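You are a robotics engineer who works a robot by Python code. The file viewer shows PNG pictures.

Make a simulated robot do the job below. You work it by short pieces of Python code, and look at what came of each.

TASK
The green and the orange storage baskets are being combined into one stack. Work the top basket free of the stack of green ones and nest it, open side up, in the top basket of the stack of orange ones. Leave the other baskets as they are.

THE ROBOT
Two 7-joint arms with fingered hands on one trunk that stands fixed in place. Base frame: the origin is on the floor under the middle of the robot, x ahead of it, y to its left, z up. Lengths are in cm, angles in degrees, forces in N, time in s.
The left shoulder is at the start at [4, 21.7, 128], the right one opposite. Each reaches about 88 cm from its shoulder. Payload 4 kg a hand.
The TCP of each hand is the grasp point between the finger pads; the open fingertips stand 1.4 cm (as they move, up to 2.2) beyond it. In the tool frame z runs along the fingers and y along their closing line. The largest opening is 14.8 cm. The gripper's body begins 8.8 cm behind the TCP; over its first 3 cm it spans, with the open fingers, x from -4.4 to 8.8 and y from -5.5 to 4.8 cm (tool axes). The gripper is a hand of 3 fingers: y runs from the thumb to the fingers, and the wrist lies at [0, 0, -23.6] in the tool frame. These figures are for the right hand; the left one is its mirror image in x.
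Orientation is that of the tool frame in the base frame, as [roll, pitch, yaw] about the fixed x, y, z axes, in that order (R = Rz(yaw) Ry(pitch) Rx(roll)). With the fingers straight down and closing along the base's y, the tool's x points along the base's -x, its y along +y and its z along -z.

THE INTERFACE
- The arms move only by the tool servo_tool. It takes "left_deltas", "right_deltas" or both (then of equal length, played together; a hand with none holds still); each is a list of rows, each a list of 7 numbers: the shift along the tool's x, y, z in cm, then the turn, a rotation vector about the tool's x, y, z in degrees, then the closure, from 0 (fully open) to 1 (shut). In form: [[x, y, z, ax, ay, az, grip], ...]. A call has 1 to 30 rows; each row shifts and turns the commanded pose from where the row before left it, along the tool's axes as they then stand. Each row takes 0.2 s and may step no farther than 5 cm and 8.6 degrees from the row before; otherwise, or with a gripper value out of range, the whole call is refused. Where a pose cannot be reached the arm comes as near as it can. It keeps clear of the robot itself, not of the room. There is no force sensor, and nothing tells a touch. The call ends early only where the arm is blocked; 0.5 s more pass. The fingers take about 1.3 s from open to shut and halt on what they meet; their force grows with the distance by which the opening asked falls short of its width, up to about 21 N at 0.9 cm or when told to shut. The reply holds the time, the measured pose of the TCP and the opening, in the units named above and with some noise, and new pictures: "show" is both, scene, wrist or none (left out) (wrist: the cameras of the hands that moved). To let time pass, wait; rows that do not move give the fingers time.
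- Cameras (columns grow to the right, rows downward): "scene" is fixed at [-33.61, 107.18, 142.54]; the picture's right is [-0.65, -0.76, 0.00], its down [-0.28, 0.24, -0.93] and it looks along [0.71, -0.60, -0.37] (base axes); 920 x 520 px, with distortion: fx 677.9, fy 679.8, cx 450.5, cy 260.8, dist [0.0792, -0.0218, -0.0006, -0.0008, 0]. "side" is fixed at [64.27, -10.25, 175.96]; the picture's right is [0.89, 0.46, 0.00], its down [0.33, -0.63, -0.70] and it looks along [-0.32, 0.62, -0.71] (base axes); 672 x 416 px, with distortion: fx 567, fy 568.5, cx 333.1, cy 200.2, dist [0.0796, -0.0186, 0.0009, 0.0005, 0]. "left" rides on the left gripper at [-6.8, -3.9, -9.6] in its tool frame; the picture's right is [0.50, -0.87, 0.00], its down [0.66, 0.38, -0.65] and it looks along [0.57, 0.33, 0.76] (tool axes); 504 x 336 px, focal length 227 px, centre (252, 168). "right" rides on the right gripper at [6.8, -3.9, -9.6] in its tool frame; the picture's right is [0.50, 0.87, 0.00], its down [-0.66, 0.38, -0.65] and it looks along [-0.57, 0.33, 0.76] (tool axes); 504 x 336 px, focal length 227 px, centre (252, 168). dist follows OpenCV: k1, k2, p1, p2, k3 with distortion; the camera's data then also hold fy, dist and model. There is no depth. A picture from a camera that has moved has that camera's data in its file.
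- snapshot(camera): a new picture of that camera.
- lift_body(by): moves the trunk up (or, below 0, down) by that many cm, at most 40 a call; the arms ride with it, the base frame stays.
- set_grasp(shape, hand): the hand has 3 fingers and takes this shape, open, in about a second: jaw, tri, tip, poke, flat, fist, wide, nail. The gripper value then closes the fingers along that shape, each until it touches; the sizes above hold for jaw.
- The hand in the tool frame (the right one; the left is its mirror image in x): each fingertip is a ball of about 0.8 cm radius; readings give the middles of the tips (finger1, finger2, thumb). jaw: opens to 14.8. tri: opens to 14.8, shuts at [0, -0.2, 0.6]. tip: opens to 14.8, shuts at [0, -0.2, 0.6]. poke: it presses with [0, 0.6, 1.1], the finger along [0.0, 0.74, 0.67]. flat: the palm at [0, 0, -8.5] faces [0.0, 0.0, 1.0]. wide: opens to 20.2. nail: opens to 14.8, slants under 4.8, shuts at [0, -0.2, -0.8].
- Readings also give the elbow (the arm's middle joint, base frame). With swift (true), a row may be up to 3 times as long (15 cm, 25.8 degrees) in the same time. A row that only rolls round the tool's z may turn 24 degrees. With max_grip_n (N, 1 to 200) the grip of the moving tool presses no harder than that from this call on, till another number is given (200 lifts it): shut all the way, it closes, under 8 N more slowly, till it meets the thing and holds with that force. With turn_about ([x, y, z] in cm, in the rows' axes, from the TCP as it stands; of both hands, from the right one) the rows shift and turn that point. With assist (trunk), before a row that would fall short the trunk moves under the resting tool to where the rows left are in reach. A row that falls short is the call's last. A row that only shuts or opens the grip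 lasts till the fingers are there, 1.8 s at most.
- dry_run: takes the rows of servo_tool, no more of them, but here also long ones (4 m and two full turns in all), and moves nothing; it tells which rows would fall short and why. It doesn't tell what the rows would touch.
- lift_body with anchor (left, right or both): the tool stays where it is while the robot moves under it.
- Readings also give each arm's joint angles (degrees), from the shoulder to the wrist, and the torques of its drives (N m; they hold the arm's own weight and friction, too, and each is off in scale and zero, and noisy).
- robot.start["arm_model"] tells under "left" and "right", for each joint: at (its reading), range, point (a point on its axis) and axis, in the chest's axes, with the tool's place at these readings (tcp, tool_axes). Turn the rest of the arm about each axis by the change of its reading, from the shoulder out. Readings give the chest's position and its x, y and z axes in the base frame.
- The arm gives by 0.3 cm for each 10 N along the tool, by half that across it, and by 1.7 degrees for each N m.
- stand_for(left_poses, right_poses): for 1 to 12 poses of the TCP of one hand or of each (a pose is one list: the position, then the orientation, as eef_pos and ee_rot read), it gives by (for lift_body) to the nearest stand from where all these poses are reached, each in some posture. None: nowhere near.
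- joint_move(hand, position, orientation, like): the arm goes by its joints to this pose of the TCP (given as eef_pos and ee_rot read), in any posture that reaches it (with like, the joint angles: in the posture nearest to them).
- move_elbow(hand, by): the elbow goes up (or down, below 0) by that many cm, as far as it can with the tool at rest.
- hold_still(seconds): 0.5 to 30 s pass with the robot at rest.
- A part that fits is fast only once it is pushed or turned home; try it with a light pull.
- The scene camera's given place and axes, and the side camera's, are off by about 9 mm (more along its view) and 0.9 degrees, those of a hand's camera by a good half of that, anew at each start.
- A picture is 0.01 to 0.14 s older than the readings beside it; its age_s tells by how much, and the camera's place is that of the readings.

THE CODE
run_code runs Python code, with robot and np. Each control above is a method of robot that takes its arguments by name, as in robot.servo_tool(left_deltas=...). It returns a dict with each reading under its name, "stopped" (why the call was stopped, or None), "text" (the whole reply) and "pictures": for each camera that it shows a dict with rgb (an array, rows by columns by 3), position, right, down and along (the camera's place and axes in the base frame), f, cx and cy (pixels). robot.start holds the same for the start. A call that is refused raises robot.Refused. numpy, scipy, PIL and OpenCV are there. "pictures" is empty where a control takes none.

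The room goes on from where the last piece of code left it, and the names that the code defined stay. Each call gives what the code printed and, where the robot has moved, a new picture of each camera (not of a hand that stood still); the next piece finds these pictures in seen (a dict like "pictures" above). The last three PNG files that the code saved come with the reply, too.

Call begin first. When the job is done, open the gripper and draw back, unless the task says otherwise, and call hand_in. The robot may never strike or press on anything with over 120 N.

Request:
begin()

```text
The code runs in /workdir/runs/start0.
time: 0.0
left_eef_pos: [29.59, 34.2, 128.12]
left_ee_rot: [-180.0, -0.1, 180.0]
left_finger_gap: 14.82
left_shape: jaw
left_fingertips: [[-7.04, 4.09, 0.68], [7.1, 4.12, 0.58], [0.03, -8.17, 0.62]]
left_joint angles: [1.4, 127.3, 23.0, 123.0, -79.7, 105.3, -84.0]
left_joint torques: [4.63, 10.55, 3.18, -3.63, -0.05, -0.18, 0.24]
left_elbow: [6.36, 50.09, 151.27]
right_eef_pos: [31.36, 3.41, 129.38]
right_ee_rot: [-180.0, -0.1, -179.9]
right_finger_gap: 14.8
right_shape: jaw
right_fingertips: [[7.14, 4.1, 0.6], [-7.06, 4.12, 0.61], [-0.03, -8.17, 0.64]]
right_joint angles: [116.8, 6.7, -70.3, 105.5, -103.7, 128.6, 151.1]
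right_joint torques: [20.13, 0.98, 4.38, -0.59, 0.04, 0.14, -0.08]
right_elbow: [36.16, -23.01, 145.8]
trunk travel left (down, up): [-45.0, 5.6]
chest position: [0.32, 0.18, 127.92]
chest axes: [[1.0, 0.0004, -0.0032], [-0.0004, 1.0, -0.0017], [0.0032, 0.0017, 1.0]]
at 0 s; pictures: scene, right, left, side
```

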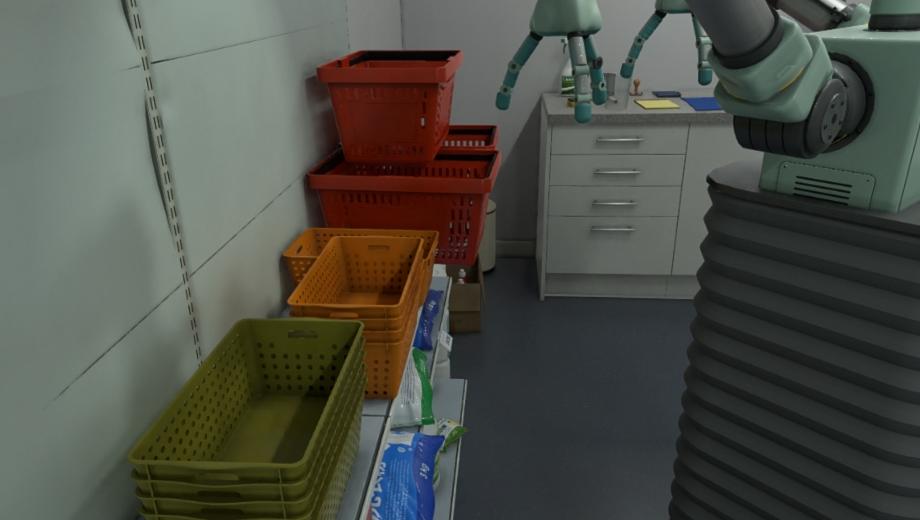

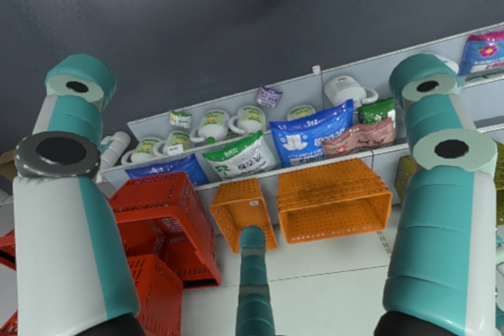

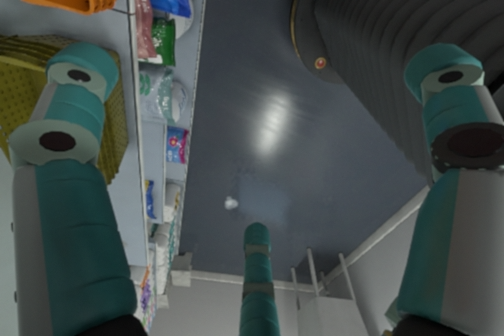

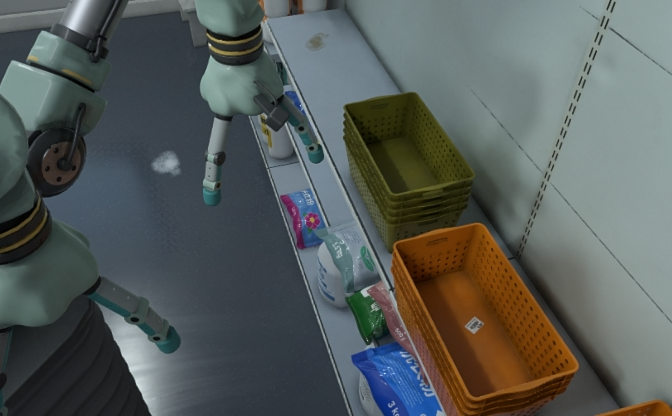

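```python
import numpy as np, cv2, json
from PIL import Image
print(robot.start.keys())
for k,v in robot.start['pictures'].items():
    print(k,{a:(b if a!='rgb' else b.shape) for a,b in v.items()})
print(robot.start['arm_model'])
def save(p,name,s=2,box=None):
    im=p['rgb'] if isinstance(p,dict) else p
    im=np.asarray(im)
    if box: im=im[box[1]:box[3],box[0]:box[2]]
    im=cv2.resize(im,None,fx=s,fy=s,interpolation=cv2.INTER_CUBIC)
    Image.fromarray(im).save(name)
P0=robot.start['pictures']
save(P0['scene'],'a.png',3,(100,200,500,520))
save(P0['side'],'b.png',3,(320,70,672,416))
```

```text
dict_keys(['stopped', 'text', 'time', 'left_eef_pos', 'left_ee_rot', 'left_finger_gap', 'left_shape', 'left_fingertips', 'left_joint angles', 'left_joint torques', 'left_elbow', 'right_eef_pos', 'right_ee_rot', 'right_finger_gap', 'right_shape', 'right_fingertips', 'right_joint angles', 'right_joint torques', 'right_elbow', 'trunk travel left (down, up)', 'chest position', 'chest axes', 'pictures', 'arm_model'])
scene {'position': array([-33.61, 107.18, 142.54]), 'right': array([-0.6492, -0.7606,  0.    ]), 'down': array([-0.2848,  0.2431, -0.9273]), 'along': array([ 0.7053, -0.602 , -0.3744]), 'f': 677.9, 'cx': 450.5, 'cy': 260.8, 'fy': 679.8, 'dist': array([ 0.0792, -0.0218, -0.0006, -0.0008,  0.    ]), 'model': 'radial', 'age_s': 0.097, 'rgb': (520, 920, 3)}
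right {'position': array([ 24.42,  -0.41, 138.94]), 'right': array([-4.982e-01,  8.671e-01,  1.000e-04]), 'down': array([0.657 , 0.3773, 0.6527]), 'along': array([ 0.5659,  0.3252, -0.7576]), 'f': 226.7, 'cx': 252.0, 'cy': 168.0, 'age_s': 0.1, 'rgb': (336, 504, 3)}
left {'position': array([ 36.33,  30.42, 137.65]), 'right': array([-0.4998, -0.8662,  0.0019]), 'down': array([-0.6546,  0.3791,  0.654 ]), 'along': array([-0.5671,  0.3256, -0.7566]), 'f': 226.7, 'cx': 252.0, 'cy': 168.0, 'age_s': 0.078, 'rgb': (336, 504, 3)}
side {'position': array([ 64.27, -10.25, 175.96]), 'right': array([0.8874, 0.4609, 0.    ]), 'down': array([ 0.3296, -0.6345, -0.6991]), 'along': array([-0.3222,  0.6204, -0.715 ]), 'f': 567.0, 'cx': 333.1, 'cy': 200.2, 'fy': 568.5, 'dist': array([ 0.0796, -0.0186,  0.0009,  0.0005,  0.    ]), 'model': 'radial', 'age_s': 0.103, 'rgb': (416, 672, 3)}
{'left': {'at': [1.37, 127.33, 22.97, 122.97, -79.69, 105.29, -83.99], 'range': [[-66.0, 170.0], [-23.0, 147.0], [-147.0, 147.0], [2.0, 144.0], [-164.0, 164.0], [-164.0, 164.0], [-172.0, 172.0]], 'point': [[3.59, 14.42, 0.12], [3.59, 21.44, 0.13], [3.41, 30.14, 6.79], [5.73, 49.73, 23.33], [14.06, 45.73, 24.96], [28.68, 33.81, 24.02], [28.71, 33.82, 18.52]], 'axis': [[0.0, -1.0, -0.0017], [0.9996, 0.0, 0.0271], [0.0165, -0.7941, -0.6076], [0.41, 0.5596, -0.7203], [-0.774, 0.6312, 0.0498], [0.0875, 0.86, 0.5028], [-0.0054, -0.0025, 1.0]], 'slides': [False, False, False, False, False, False, False], 'tcp': [28.81, 33.87, 0.46], 'tool_axes': [[-1.0, -0.0005, -0.0054], [-0.0005, 1.0, 0.0025], [0.0054, 0.0025, -1.0]]}, 'right': {'at': [116.81, 6.68, -70.33, 105.47, -103.66, 128.58, 151.11], 'range': [[-66.0, 170.0], [-23.0, 147.0], [-147.0, 147.0], [2.0, 144.0], [-164.0, 164.0], [-164.0, 164.0], [-172.0, 172.0]],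 'point': [[3.59, -14.86, 0.07], [3.59, -21.87, 0.06], [13.29, -23.16, 4.99], [35.75, -23.34, 17.57], [35.7, -14.65, 21.1], [30.23, 2.96, 25.23], [30.26, 2.97, 19.73]], 'axis': [[0.0, -1.0, -0.0017], [0.4539, 0.0015, -0.891], [0.885, -0.1171, 0.4506], [-0.4623, -0.3358, 0.8207], [-0.2893, 0.932, 0.2184], [-0.7555, 0.42, -0.5028], [0.005, 0.0026, -1.0]], 'slides': [False, False, False, False, False, False, False], 'tcp': [30.35, 3.02, 1.66], 'tool_axes': [[-1.0, 0.0005, -0.005], [0.0005, 1.0, 0.0026], [0.005, 0.0026, -1.0]]}}
at 0 s; pictures: a.png, b.png
```

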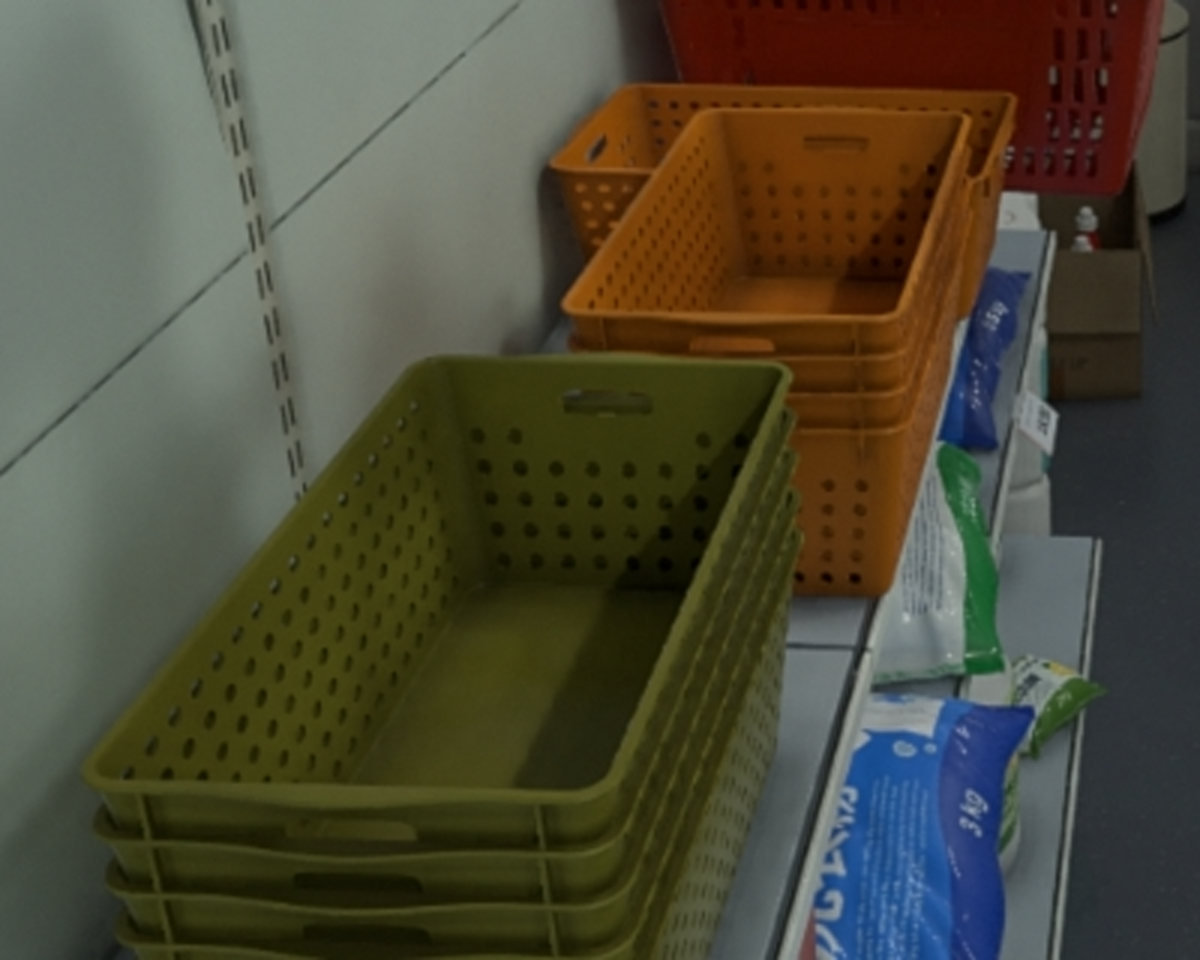

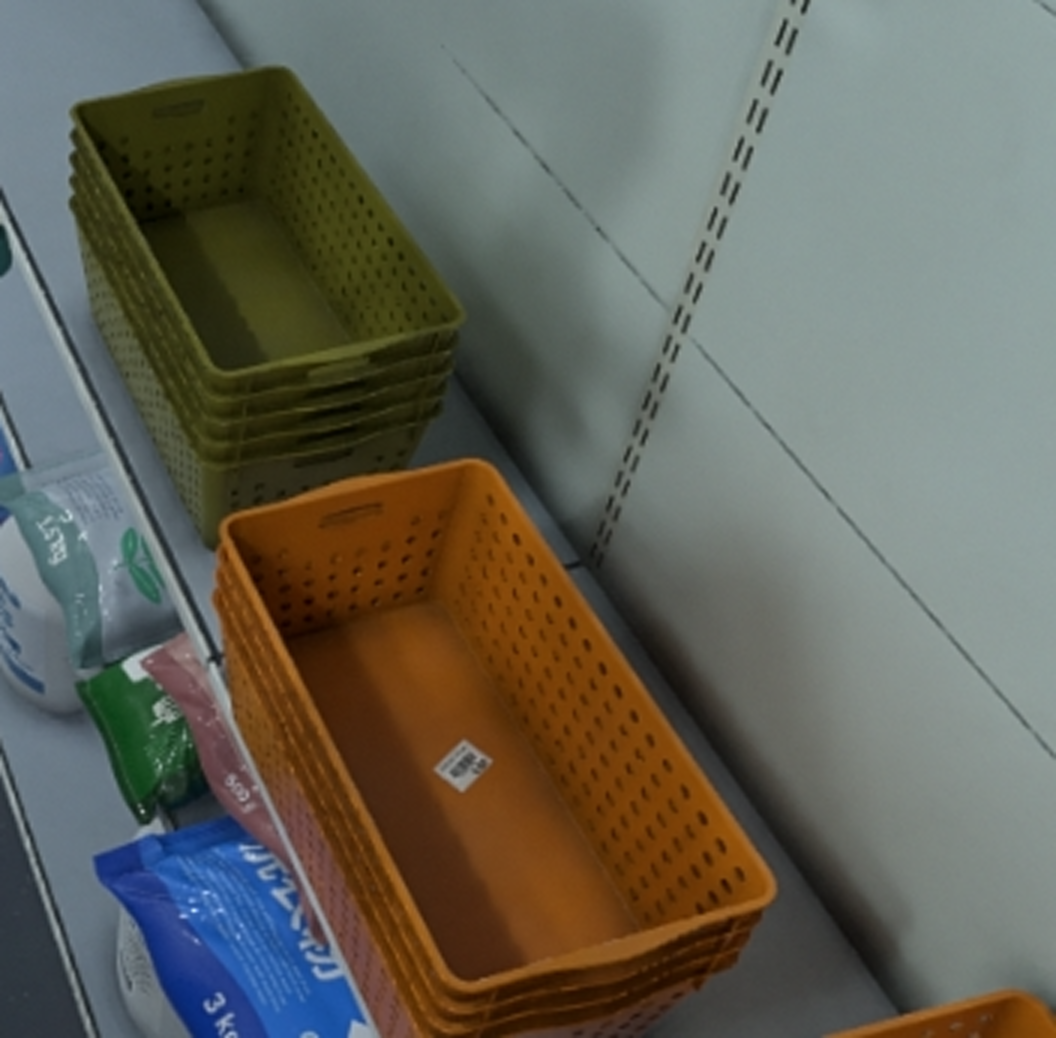

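```python
from scipy.spatial.transform import Rotation as Rot
def KD(p):
    K=np.array([[p['f'],0,p['cx']],[0,p.get('fy',p['f']),p['cy']],[0,0,1.]])
    return K,np.array(p.get('dist',np.zeros(5)),float)
def ray(p,uv):
    K,D=KD(p)
    n=cv2.undistortPoints(np.array([[uv]],float),K,D)[0,0]
    d=n[0]*np.array(p['right'])+n[1]*np.array(p['down'])+np.array(p['along'])
    return np.array(p['position'],float),d/np.linalg.norm(d)
def proj(p,X):
    K,D=KD(p)
    X=np.atleast_2d(np.array(X,float))-np.array(p['position'])
    c=np.stack([X@np.array(p['right']),X@np.array(p['down']),X@np.array(p['along'])],1)
    return cv2.projectPoints(c,np.zeros(3),np.zeros(3),K,D)[0][:,0]
def tri(obs):
    A=np.zeros((3,3));b=np.zeros(3);rs=[]
    for p,uv in obs:
        o,d=ray(p,uv);M=np.eye(3)-np.outer(d,d);A+=M;b+=M@o;rs.append((o,M))
    X=np.linalg.solve(A,b)
    return X,[round(float(np.linalg.norm(M@(X-o))),2) for o,M in rs]
def onz(p,uv,z):
    o,d=ray(p,uv);return o+d*(z-o[2])/d[2]
np.set_printoptions(precision=2,suppress=True)
sc=lambda u,v:((u+.5)/3-.5+100,(v+.5)/3-.5+200)
sd=lambda u,v:((u+.5)/3-.5+320,(v+.5)/3-.5+70)
for n,a,b in [('g +y wall',(80,783),(286,64)),('g +y front',(608,797),(68,103)),('g -y front',(792,365),(215,380)),('g -y wall',(420,355),(468,320)),
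 ('o +y wall',(562,312),(485,456)),('o +y front',(897,322),(218,517)),('o -y front',(970,113),(455,995)),('o -y wall',(700,108),(780,898))]:
    print(n,tri([(P0['scene'],sc(*a)),(P0['side'],sd(*b))]))
```

```text
g +y wall (array([30.05, 95.54, 99.16]), [0.68, 0.68])
g +y front (array([17.44, 83.26, 99.46]), [0.61, 0.61])
g -y front (array([38.91, 61.7 , 99.45]), [0.42, 0.42])
g -y wall (array([51.32, 74.15, 99.45]), [0.51, 0.51])
o +y wall (array([55.54, 65.01, 97.34]), [0.64, 0.64])
o +y front (array([42.9 , 52.94, 97.46]), [0.55, 0.55])
o -y front (array([64.44, 31.07, 97.56]), [0.45, 0.45])
o -y wall (array([76.99, 43.49, 97.38]), [0.38, 0.38])
at 0 s; pictures: none, as the robot has not moved
```

```python
ims=[]
for shape in ['jaw','wide','tri','tip','nail']:
    r=robot.set_grasp(shape=shape,hand='left')
    print(shape)
    for g in [0,0.25,0.5,0.75,0.9,1.0]:
        r=robot.servo_tool(left_deltas=[[0,0,0,0,0,0,g]])
        print(g,r['left_finger_gap'],r['left_fingertips'])
    p=robot.snapshot(camera='scene')['pictures']['scene']
    q=robot.snapshot(camera='side')['pictures']['side']
    ims.append(np.vstack([p['rgb'][0:150,490:640],q['rgb'][40:220,175:325]]))
save(np.hstack(ims),'a.png',2.4)
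r=robot.set_grasp(shape='jaw',hand='left')
print(r['text'])
```

```text
jaw
0 14.82 [[-7.04, 4.09, 0.68], [7.1, 4.12, 0.58], [0.03, -8.17, 0.62]]
0.25 10.83 [[-5.47, 3.23, 0.57], [5.47, 3.24, 0.55], [0.0, -6.39, 0.65]]
0.5 7.43 [[-3.9, 2.14, 0.6], [3.9, 2.3, 0.64], [0.03, -4.47, 0.56]]
0.75 3.64 [[-2.11, 1.22, 0.5], [2.21, 1.26, 0.53], [0.04, -2.46, 0.59]]
0.9 1.4 [[-0.91, 0.65, 0.36], [0.84, 0.65, 0.4], [0.04, -1.2, 0.5]]
1.0 0.0 [[-0.5, 0.48, 0.58], [0.52, 0.41, 0.52], [0.0, -0.37, 0.57]]
wide
0 20.18 [[-9.53, 5.52, -1.08], [9.58, 5.54, -1.19], [0.04, -10.89, -1.4]]
0.25 14.93 [[-7.18, 4.15, 0.59], [7.13, 4.22, 0.49], [0.07, -8.29, 0.45]]
0.5 10.0 [[-4.85, 2.89, 0.59], [4.95, 2.79, 0.64], [0.02, -5.86, 0.69]]
0.75 5.02 [[-2.8, 1.65, 0.59], [2.79, 1.65, 0.6], [-0.02, -3.4, 0.62]]
0.9 1.91 [[-1.5, 0.88, 0.59], [1.52, 0.88, 0.6], [0.02, -1.76, 0.62]]
1.0 0.04 [[-0.54, 0.31, 0.57], [0.51, 0.26, 0.55], [0.02, -0.64, 0.62]]
tri
0 14.75 [[-7.03, 4.11, 0.65], [7.11, 4.05, 0.68], [0.05, -8.15, 0.62]]
0.25 10.85 [[-5.54, 3.21, 0.59], [5.45, 3.2, 0.57], [0.06, -6.35, 0.52]]
0.5 7.31 [[-3.82, 2.18, 0.58], [3.91, 2.21, 0.6], [0.01, -4.49, 0.54]]
0.75 3.72 [[-2.11, 1.18, 0.42], [2.02, 1.23, 0.45], [0.01, -2.46, 0.47]]
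0.9 1.46 [[-1.0, 0.62, 0.4], [0.91, 0.49, 0.38], [0.03, -1.25, 0.36]]
1.0 0.0 [[-0.56, 0.33, 0.65], [0.46, 0.37, 0.57], [0.0, -0.48, 0.6]]
tip
0 14.67 [[-7.1, 4.12, 0.62], [7.08, 4.19, 0.62], [-0.03, -8.3, 0.46]]
0.25 10.51 [[-5.38, 3.14, 0.61], [5.39, 3.14, 0.63], [0.02, -6.28, 0.6]]
0.5 7.38 [[-3.88, 2.21, 0.54], [3.95, 2.14, 0.63], [0.0, -4.55, 0.58]]
0.75 3.59 [[-2.1, 1.26, 0.68], [2.18, 1.34, 0.61], [-0.03, -2.58, 0.59]]
0.9 1.46 [[-1.35, 0.85, 0.6], [1.2, 0.75, 0.46], [0.01, -1.54, 0.59]]
1.0 0.01 [[-0.5, 0.37, 0.58], [0.49, 0.43, 0.5], [0.02, -0.44, 0.56]]
nail
0 14.82 [[-7.08, 4.12, 0.58], [7.15, 4.11, 0.56], [0.01, -8.14, 0.63]]
0.25 10.75 [[-5.19, 2.98, 0.69], [5.29, 2.97, 0.65], [0.05, -6.3, 0.64]]
0.5 7.2 [[-3.78, 2.21, 0.56], [3.91, 2.23, 0.65], [0.04, -4.52, 0.64]]
0.75 3.71 [[-2.24, 1.31, -0.86], [2.18, 1.24, -0.78], [0.04, -2.82, -0.73]]
0.9 1.4 [[-1.21, 0.68, -0.8], [1.26, 0.69, -0.81], [-0.01, -1.46, -0.74]]
1.0 0.02 [[-0.52, 0.41, -0.81], [0.56, 0.4, -0.89], [0.0, -0.57, -0.96]]
time: 45.4
left_eef_pos: [29.36, 34.13, 128.1]
left_ee_rot: [-180.0, -0.1, 180.0]
left_finger_gap: 14.18
left_shape: jaw
left_fingertips: [[-6.65, 3.84, 0.75], [6.7, 3.83, 0.78], [-0.01, -7.65, 0.7]]
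left_joint angles: [1.6, 127.4, 23.1, 123.1, -79.4, 105.5, -83.9]
left_joint torques: [4.64, 10.78, 3.8, -3.2, -0.03, -0.13, 0.2]
left_elbow: [5.96, 49.98, 151.03]
right_eef_pos: [31.37, 3.39, 129.38]
right_ee_rot: [-179.9, -0.1, -179.9]
right_finger_gap: 14.8
right_shape: jaw
right_fingertips: [[7.14, 4.1, 0.6], [-7.06, 4.12, 0.61], [-0.03, -8.17, 0.64]]
right_joint angles: [116.8, 6.7, -70.4, 105.4, -103.6, 128.6, 151.0]
right_joint torques: [20.01, 1.07, 4.2, -0.34, 0.05, 0.09, -0.07]
right_elbow: [36.16, -23.01, 145.8]
trunk travel left (down, up): [-45.0, 5.6]
chest position: [0.32, 0.18, 127.92]
chest axes: [[1.0, 0.0, -0.0032], [0.0, 1.0, -0.0017], [0.0032, 0.0017, 1.0]]
at 45 s; pictures: scene, left, side, a.png
```

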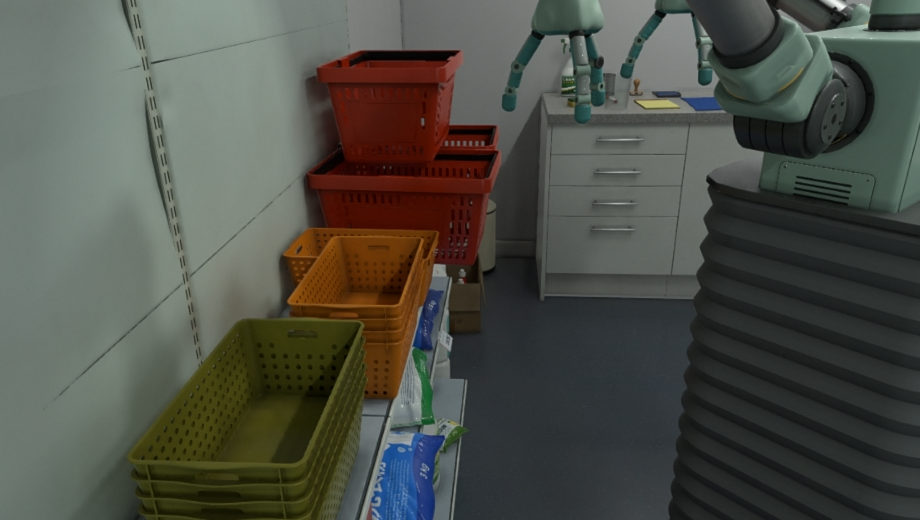

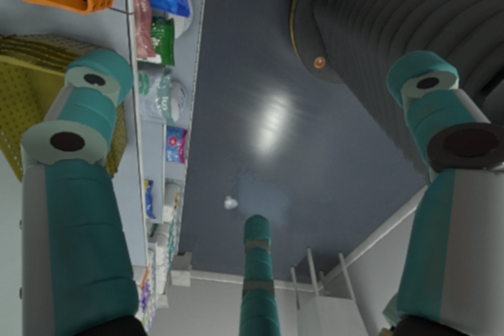

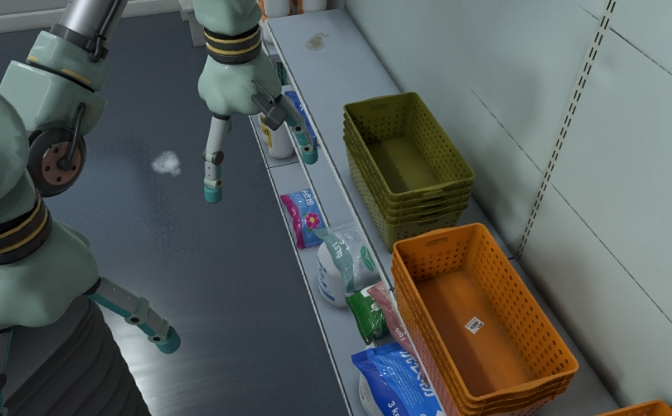

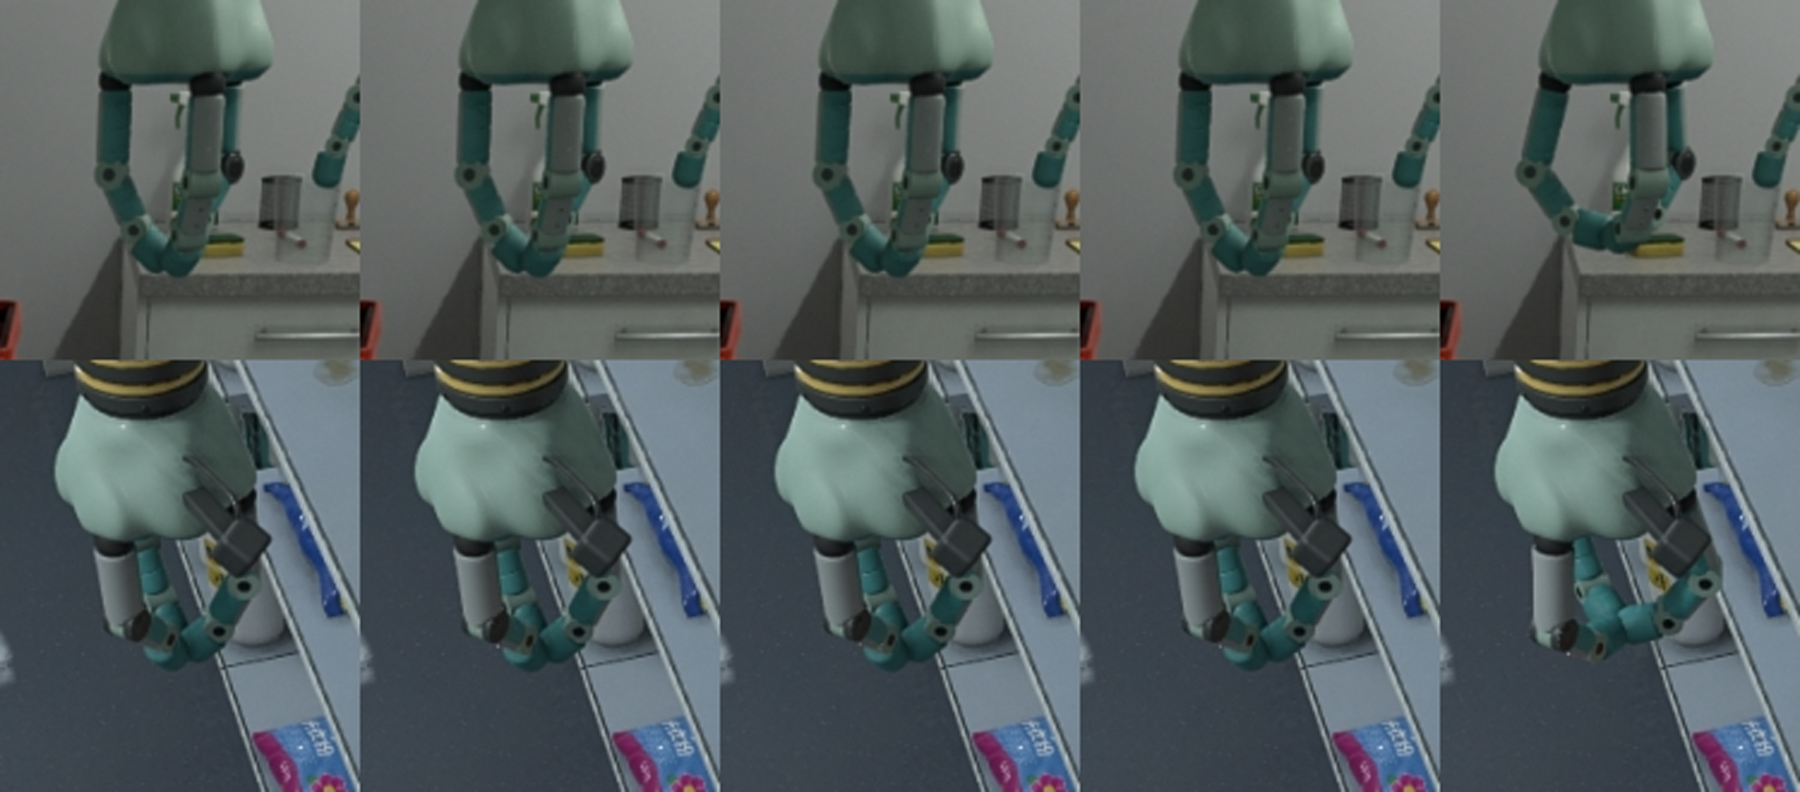

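```python
U=np.array([1,-1,0])/2**.5; N=np.array([1,1,0])/2**.5; Z=np.array([0,0,1.])
def unz(u,n,z): return u*U+n*N+z*Z
def tounz(X): X=np.array(X); return np.stack([X@U,X@N,X@Z],-1)
def RM(e): return Rot.from_euler('xyz',e,degrees=True)
def EU(R): return R.as_euler('xyz',degrees=True)
R0=RM([180,0,180])
def ori(yaw,tilt=0,tiltu=0):
    # yaw about base z from start orientation; tilt>0: fingers point toward the wall (+N); tiltu>0: fingers point to +U
    return Rot.from_rotvec(-N*np.radians(tiltu))*Rot.from_rotvec(U*np.radians(tilt))*Rot.from_euler('z',yaw,degrees=True)*R0
print(ori(0,10).apply([0,0,1])@N, ori(0,0,10).apply([0,0,1])@U)
last=r
def state():
    global last
    last=robot.hold_still(seconds=0.5); return last
def pose(hand='left',r=None):
    r=r or last
    return np.array(r[hand+'_eef_pos']),RM(r[hand+'_ee_rot'])
def rows_to(p0,Ra,p1,Rb,g,step=3.,astep=6.,n=None):
    rv=(Ra.inv()*Rb).as_rotvec()
    if n is None: n=max(1,int(np.ceil(max(np.linalg.norm(p1-p0)/step,np.degrees(np.linalg.norm(rv))/astep))))
    rows=[];Rc=Ra
    for i in range(n):
        d=Rc.inv().apply((p1-p0)/n)
        rows.append([*map(float,d),*map(float,np.degrees(rv/n)),float(g)])
        Rc=Rc*Rot.from_rotvec(rv/n)
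    return rows
for yaw in [135,15,-105,-45]:
  for tilt in [0,10]:
    n0=77.6 if yaw!=-45 else 82.4
    ps=[[*unz(-31.3,n0,z),*EU(ori(yaw,tilt))] for z in (95,113)]+[[*unz(8.4,n0-3.6,z),*EU(ori(yaw,tilt))] for z in (95,113)]
    ps=[[float(a) for a in p] for p in ps]
    print(yaw,tilt,robot.stand_for(left_poses=ps)['text'])
```

```text
0.1736481776669304 0.17364817766693022
135 0 by: None
135 10 by: 0.0
15 0 by: None
15 10 by: 0.0
-105 0 by: None
-105 10 by: 0.0
-45 0 by: None
-45 10 by: None
at 46 s; pictures: scene, left, side
```

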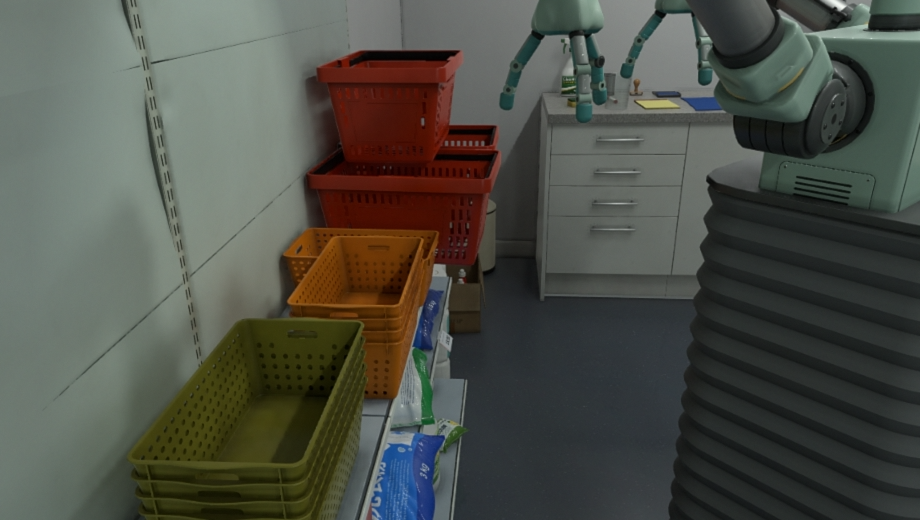

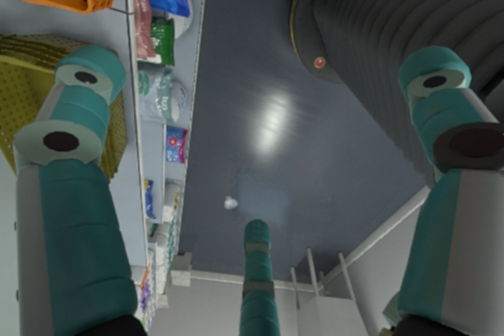

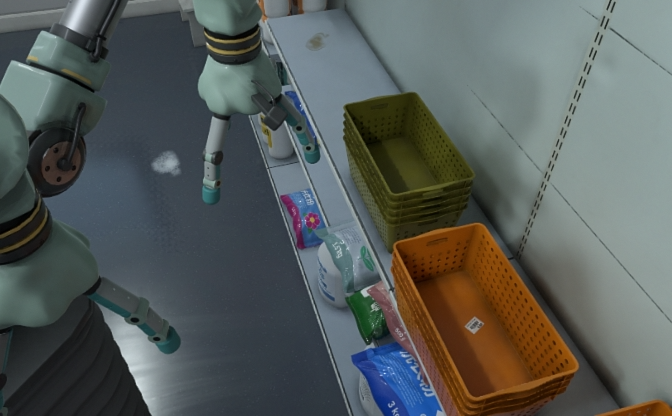

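```python
def go(p1,Rb,g,hand='left',step=3.,astep=6.,n=None,dry=False,**kw):
    global last
    p0,Ra=CMD[hand]
    rows=rows_to(p0,Ra,np.array(p1,float),Rb,g,step,astep,n)
    if dry:
        print(robot.dry_run(**{hand+'_deltas':rows[:30]})['text']); return
    for i in range(0,len(rows),30):
        last=robot.servo_tool(**{hand+'_deltas':rows[i:i+30]},**kw)
        if last['stopped']: print('STOPPED',last['stopped']); break
    p,R=pose(hand)
    err=np.linalg.norm(p-p1); aerr=np.degrees((R.inv()*Rb).magnitude())
    CMD[hand]=(np.array(p1,float),Rb) if (not last['stopped'] and err<1.0) else (p,R)
    print(hand,'unz',tounz(p),'err %.2f cm %.1f deg'%(err,aerr),'gap',last[hand+'_finger_gap'],'tq',last[hand+'_joint torques'])
    return last
state()
CMD={'left':pose('left'),'right':pose('right')}
go(unz(-28,72,116),ori(15,10),0,dry=True)
go(unz(-28,72,116),ori(15,10),0)
print(last['text'])
```

```text
every row is in reach
left fingertips at the last pose, as now bent (base frame): [[36.9, 76.5, 116.9], [23.4, 73.0, 114.8], [33.5, 62.9, 114.8]]
left unz [-27.99  72.09 115.99] err 0.09 cm 0.3 deg gap 14.79 tq [3.57, 17.25, 5.07, -1.06, -0.15, -0.33, 0.23]
time: 49.2
left_eef_pos: [31.18, 70.77, 115.99]
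left_ee_rot: [175.2, 8.8, -165.5]
left_finger_gap: 14.79
left_shape: jaw
left_fingertips: [[-6.98, 4.1, 0.61], [7.17, 4.07, 0.56], [-0.01, -8.19, 0.6]]
left_joint angles: [23.8, 109.3, -28.4, 81.5, -105.9, 96.2, -121.0]
left_joint torques: [3.57, 17.25, 5.07, -1.06, -0.15, -0.33, 0.23]
left_elbow: [2.05, 56.78, 138.94]
right_eef_pos: [31.38, 3.4, 129.38]
right_ee_rot: [-179.9, -0.1, -179.9]
right_finger_gap: 14.8
right_shape: jaw
right_fingertips: [[7.14, 4.1, 0.6], [-7.06, 4.12, 0.61], [-0.03, -8.17, 0.64]]
right_joint angles: [116.8, 6.9, -70.3, 105.6, -103.6, 128.6, 151.0]
right_joint torques: [19.71, 1.24, 4.71, -0.35, 0.05, 0.11, -0.08]
right_elbow: [36.17, -23.19, 145.51]
left joints allow a turn about the tool's z of: [50.0, -300.0]
trunk travel left (down, up): [-45.0, 5.6]
chest position: [0.35, 0.37, 127.95]
chest axes: [[1.0, 0.0, -0.0031], [0.0, 1.0, -0.0029], [0.0031, 0.0029, 1.0]]
at 49 s; pictures: scene, left, side
```

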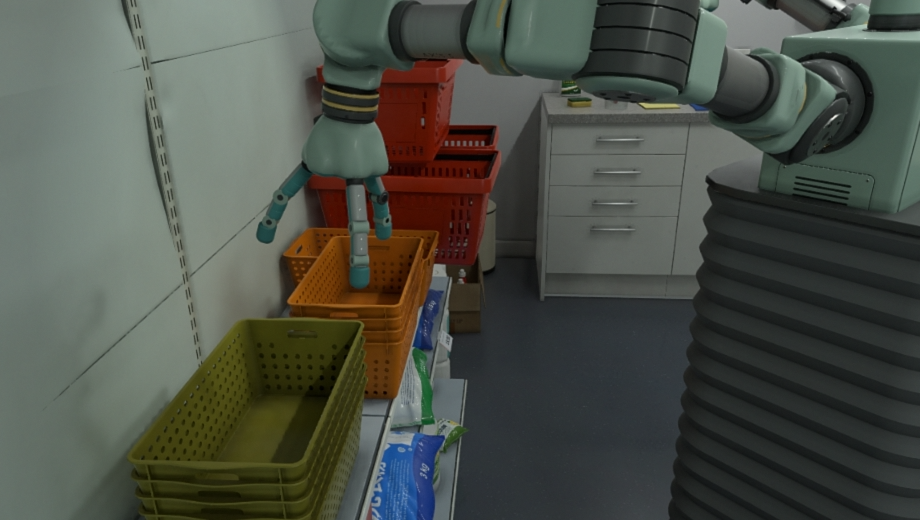

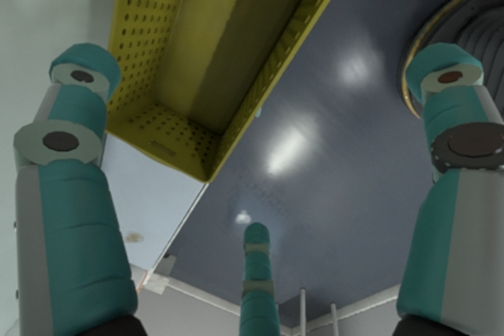

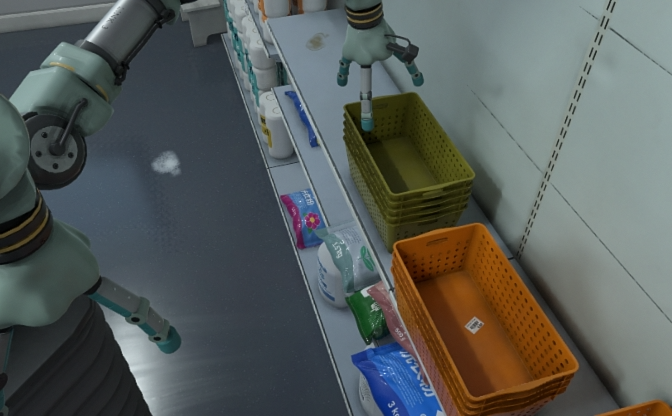

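```python
def tips(r=None,hand='left'):
    r=r or last
    p,R=pose(hand,r); return p+R.apply(np.array(r[hand+'_fingertips']))
def crop(p,box,s,pts=None,lines=None):
    im=np.asarray(p['rgb'])[box[1]:box[3],box[0]:box[2]]
    im=cv2.resize(im,None,fx=s,fy=s,interpolation=cv2.INTER_CUBIC).copy()
    f=lambda X:(proj(p,X)-np.array(box[:2])+.5)*s-.5
    if pts is not None:
        for q in f(pts): cv2.circle(im,(int(round(q[0])),int(round(q[1]))),3,(255,0,0),-1)
    for L in (lines or []):
        cv2.polylines(im,[np.round(f(L)*16).astype(np.int32)],False,(255,0,255),1,cv2.LINE_AA,4)
    return im
S1=dict(seen); r1=last
print(tips())
Image.fromarray(crop(seen['scene'],(240,150,420,300),6,tips())).save('a.png')
Image.fromarray(crop(seen['side'],(320,20,450,150),7,tips())).save('b.png')
```

```text
[[ 36.86  76.51 116.8 ]
 [ 23.33  72.98 114.68]
 [ 33.41  62.97 114.72]]
at 49 s; pictures: a.png, b.png
```

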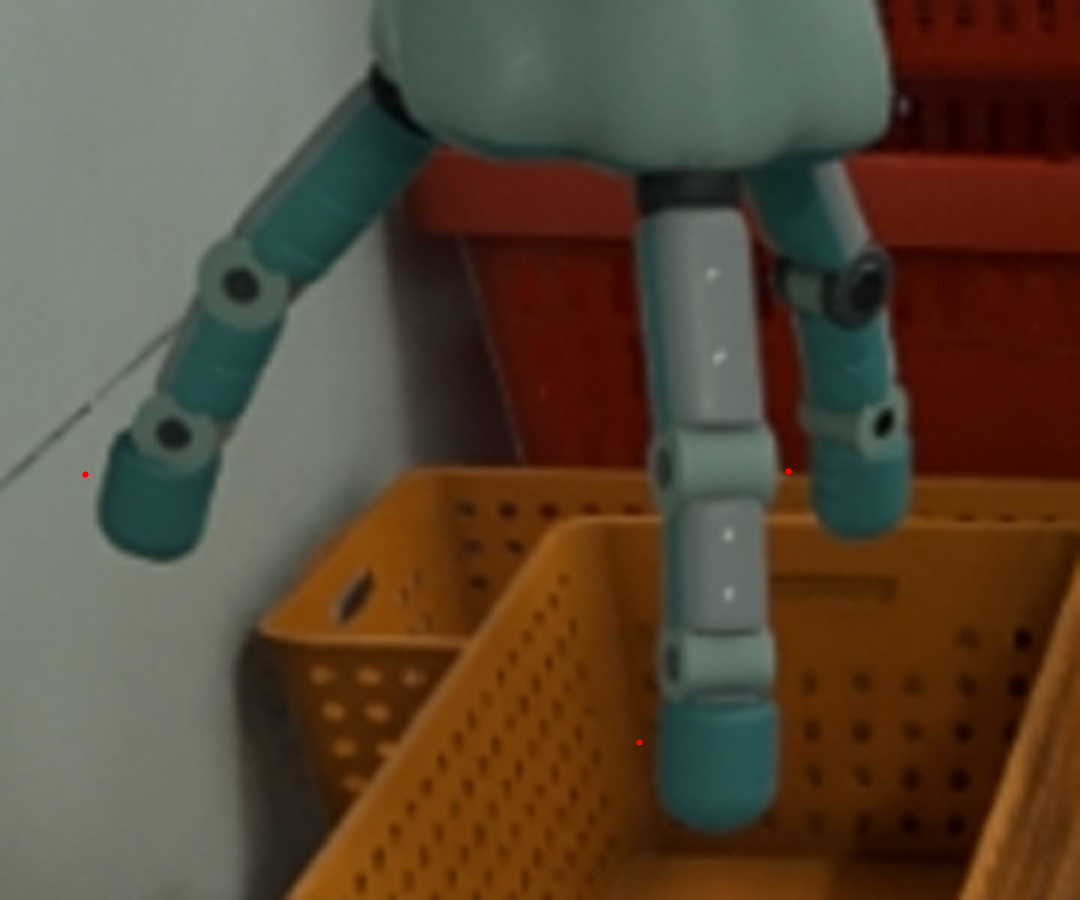

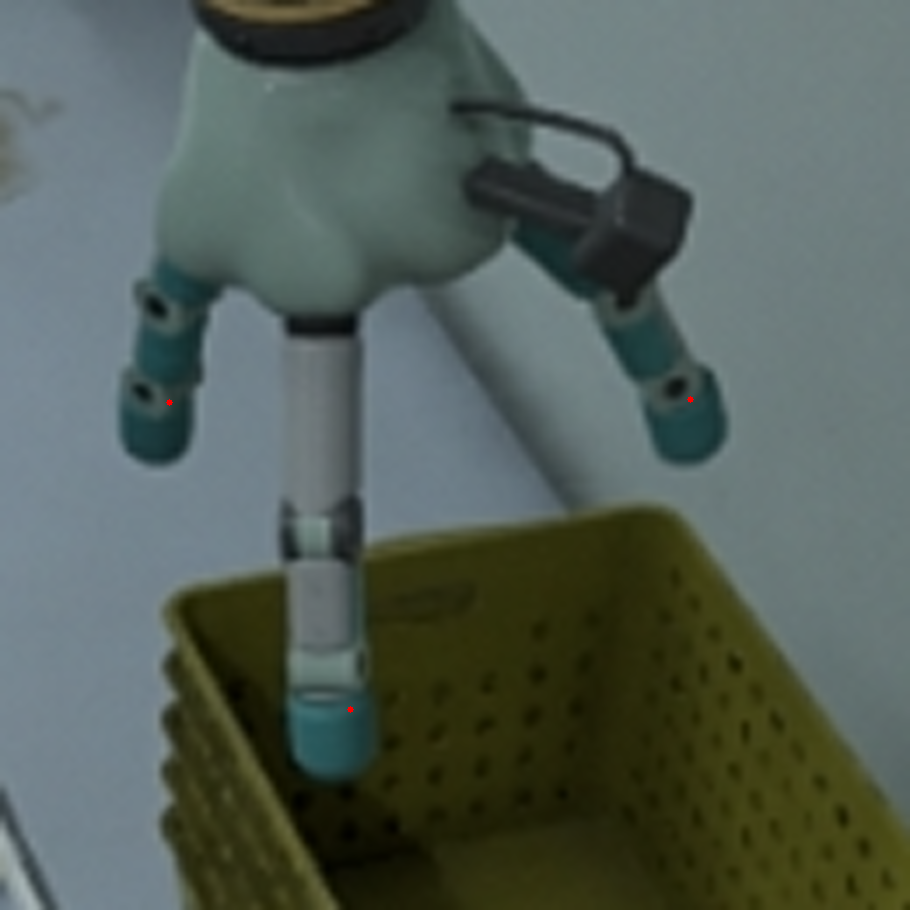

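```python
def snap():
    out={}
    for c in ['scene','side','left']:
        out[c]=robot.snapshot(camera=c)['pictures'][c]
    return out
go(unz(-22,77,108),ori(15,10),0); state(); S2=snap(); r2=last
go(unz(14,74,108),ori(15,10),0); state(); S3=snap(); r3=last
def around(p,X,s=6,m=22):
    q=proj(p,X); b=(max(0,int(q[:,0].min()-m)),max(0,int(q[:,1].min()-m)),int(q[:,0].max()+m),int(q[:,1].max()+m))
    return b,crop(p,b,s,X)
def hcat(ims):
    H=max(i.shape[0] for i in ims)
    return np.hstack([np.pad(i,((0,H-i.shape[0]),(0,0),(0,0))) for i in ims])
for nm,S,rr in [('a',S2,r2),('b',S3,r3)]:
    b1,i1=around(S['scene'],tips(rr),5);b2,i2=around(S['side'],tips(rr),5)
    print(nm,b1,b2,i1.shape)
    Image.fromarray(hcat([i1,i2])).save(nm+'.png')
save(np.hstack([S2['left']['rgb'],S3['left']['rgb']]),'c.png',2)
```

```text
left unz [-22.05  77.13 108.  ] err 0.14 cm 0.2 deg gap 14.79 tq [7.01, 17.11, 4.8, -0.67, -0.18, -0.2, 0.31]
left unz [ 14.06  74.23 108.1 ] err 0.26 cm 0.2 deg gap 14.79 tq [16.79, 5.1, 3.88, -3.24, -0.08, -0.21, 0.23]
a (215, 246, 367, 337) (354, 102, 472, 192) (455, 760, 3)
b (307, 169, 425, 239) (421, 245, 565, 370) (350, 590, 3)
at 56 s; pictures: scene, left, side, a.png, b.png
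```

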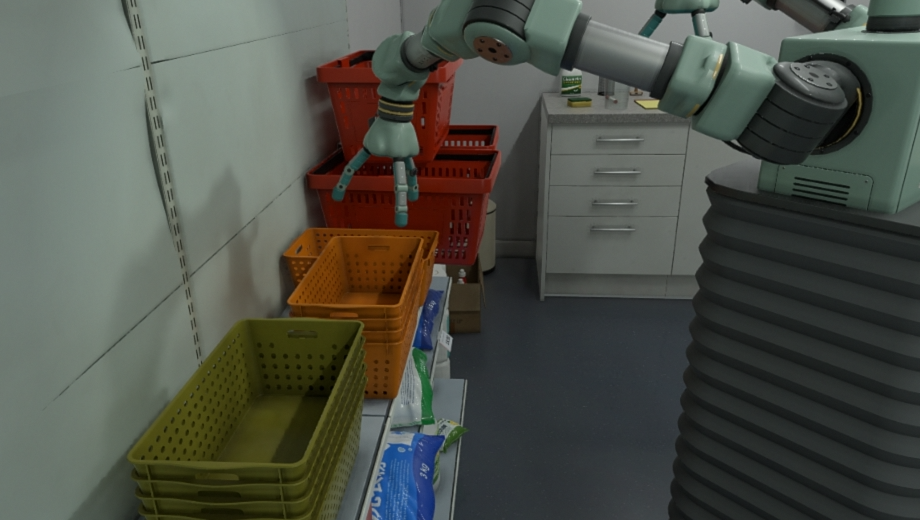

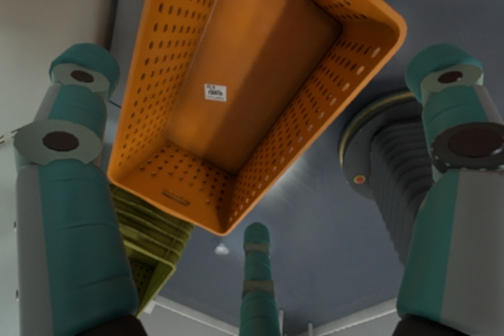

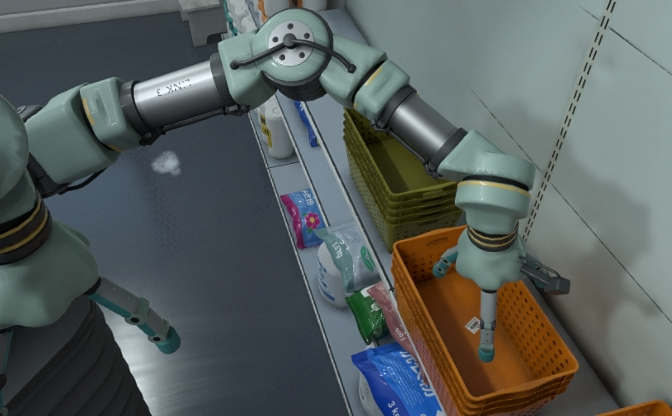

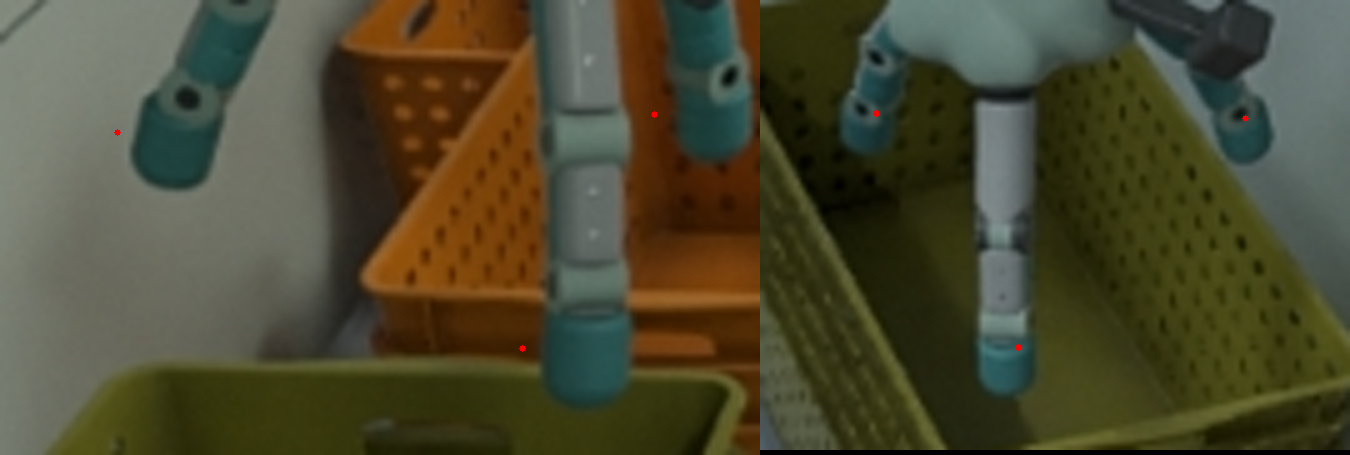

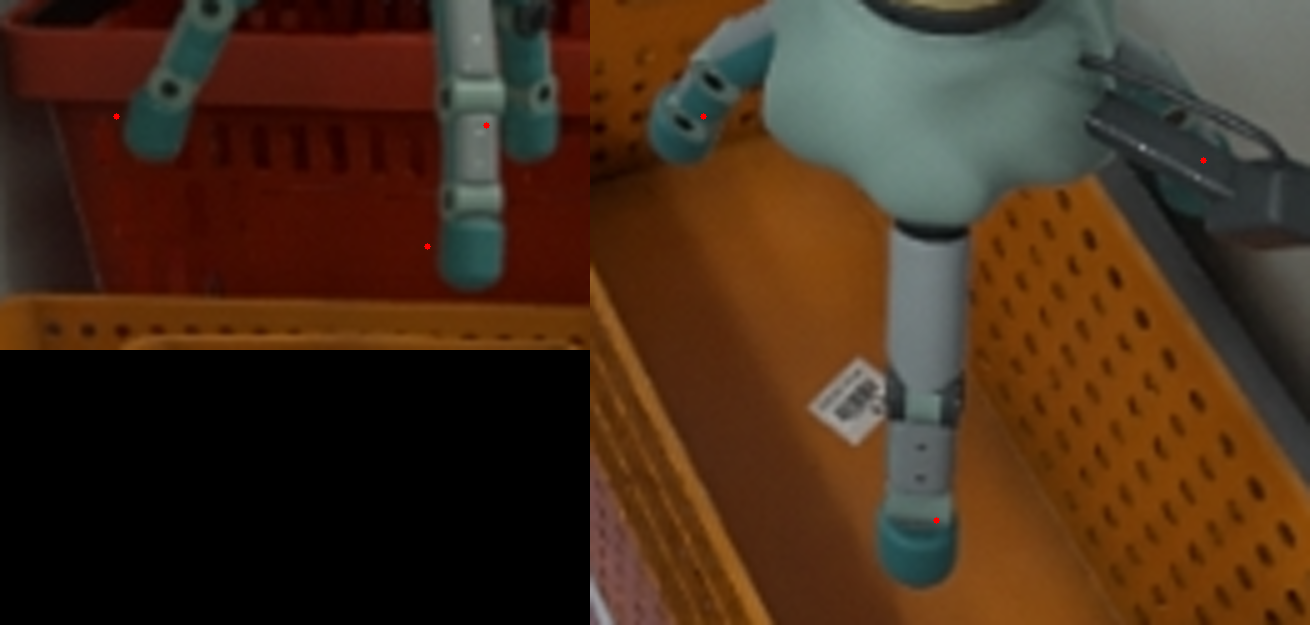

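```python
from scipy.optimize import least_squares
def px(u,v,s,ox,oy): return ((u+.5)/s-.5+ox,(v+.5)/s-.5+oy)
T1,T2,T3=tips(r1),tips(r2),tips(r3)
obs={'scene':[(T1[0],px(153,510,6,240,150)),(T1[1],px(717,780,6,240,150)),(T1[2],px(860,495,6,240,150)),
 (T2[0],px(173,150,5,215,246)),(T2[1],px(587,368,5,215,246)),(T2[2],px(713,128,5,215,246)),
 (T3[0],px(155,134,5,307,169)),(T3[1],px(472,262,5,307,169)),(T3[2],px(532,136,5,307,169))],
 'side':[(T1[0],px(686,428,7,320,20)),(T1[1],px(156,430,7,320,20)),(T1[2],px(332,740,7,320,20)),
 (T2[0],px(1245-760,138,5,354,102)),(T2[1],px(864-760,130,5,354,102)),(T2[2],px(1006-760,369,5,354,102)),
 (T3[1],px(681-590,134,5,421,245)),(T3[2],px(917-590,549,5,421,245))]}
cor=[('g +y wall',(80,783),(286,64)),('g +y front',(608,797),(68,103)),('g -y front',(792,365),(215,380)),('g -y wall',(420,355),(468,320)),
 ('o +y wall',(562,312),(485,456)),('o +y front',(897,322),(218,517)),('o -y front',(970,113),(455,995)),('o -y wall',(700,108),(780,898))]
def adj(p,x):
    q=dict(p);R=Rot.from_rotvec(np.radians(x[3:6]))
    q['position']=np.array(p['position'])+x[:3]
    for k in ['right','down','along']: q[k]=R.apply(np.array(p[k]))
    return q
def res(x):
    cams={'scene':adj(P0['scene'],x[:6]),'side':adj(P0['side'],x[6:12])}
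    e=[]
    for c in cams:
        for X,uv in obs[c]: e+=list((proj(cams[c],X)[0]-uv)/1.0)
    for n,a,b in cor:
        X,d=tri([(cams['scene'],sc(*a)),(cams['side'],sd(*b))])
        e+=list((proj(cams['scene'],X)[0]-sc(*a))/2)+list((proj(cams['side'],X)[0]-sd(*b))/2)
    e+=list(x/0.7)
    return np.array(e)
sol=least_squares(res,np.zeros(12)); print(sol.x, np.abs(sol.fun).max()); XC=sol.x
def cal(p,c): return adj(p,XC[:6] if c=='scene' else XC[6:])
CS,CD=cal(P0['scene'],'scene'),cal(P0['side'],'side')
for n,a,b in cor:
    X,d=tri([(CS,sc(*a)),(CD,sd(*b))]); print(n,tounz(X),d)
save(np.hstack([S2['left']['rgb'],S3['left']['rgb']]),'c.png',2)
```

```text
[ 0.85  0.48  0.46  0.52 -0.33  0.14  0.57  0.59  0.16  0.21  0.02  0.38] 1.5075018541748477
g +y wall [-46.83  89.51 100.07] [0.18, 0.18]
g +y front [-46.96  72.04 100.21] [0.06, 0.06]
g -y front [-16.61  72.16 100.02] [0.07, 0.07]
g -y wall [-16.74  89.65 100.17] [0.04, 0.04]
o +y wall [-7.28 86.26 97.99] [0.18, 0.18]
o +y front [-7.57 68.86 97.96] [0.06, 0.06]
o -y front [23.14 68.78 97.94] [0.02, 0.02]
o -y wall [23.11 86.38 97.91] [0.04, 0.04]
at 56 s; pictures: none, as the robot has not moved
```

```python
def rrect(cu,cn,z,L,W,rad=1.0,ang=0):
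    pts=[]
    for (su,sn,a0) in [(1,1,0),(-1,1,90),(-1,-1,180),(1,-1,270)]:
        for a in np.radians(np.linspace(a0,a0+90,5)):
            pts.append([su*(L/2-rad)+rad*np.cos(a),sn*(W/2-rad)+rad*np.sin(a)])
    pts.append(pts[0]);pts=np.array(pts)
    out=[]
    for a,b in zip(pts[:-1],pts[1:]):
        for t in np.linspace(0,1,6)[:-1]: out.append(a+(b-a)*t)
    out.append(pts[0]);out=np.array(out)
    c,s=np.cos(np.radians(ang)),np.sin(np.radians(ang))
    out=out@np.array([[c,s],[-s,c]])
    return np.array([unz(cu+a,cn+b,z) for a,b in out])
def front(p,L):
    return L[(L-p['position'])@p['along']>2]
G=[rrect(-31.8,80.85,100.1,30.7,17.9,1.3),rrect(-31.8,80.85,88,26,13.3,1)]
O=[rrect(7.85,77.55,97.95,30.7,17.9,1.3),rrect(7.85,77.55,85.85,26,13.3,1)]
Image.fromarray(hcat([crop(S2['left'],(0,0,504,336),2,lines=[front(S2['left'],l) for l in G]),crop(S3['left'],(0,0,504,336),2,lines=[front(S3['left'],l) for l in O])])).save('a.png')
Image.fromarray(crop(CS,(100,200,500,520),3,lines=G+O)).save('b.png')
Image.fromarray(crop(CD,(320,70,672,416),3,lines=G+O)).save('d.png')
```

```text
at 56 s; pictures: b.png, d.png
```

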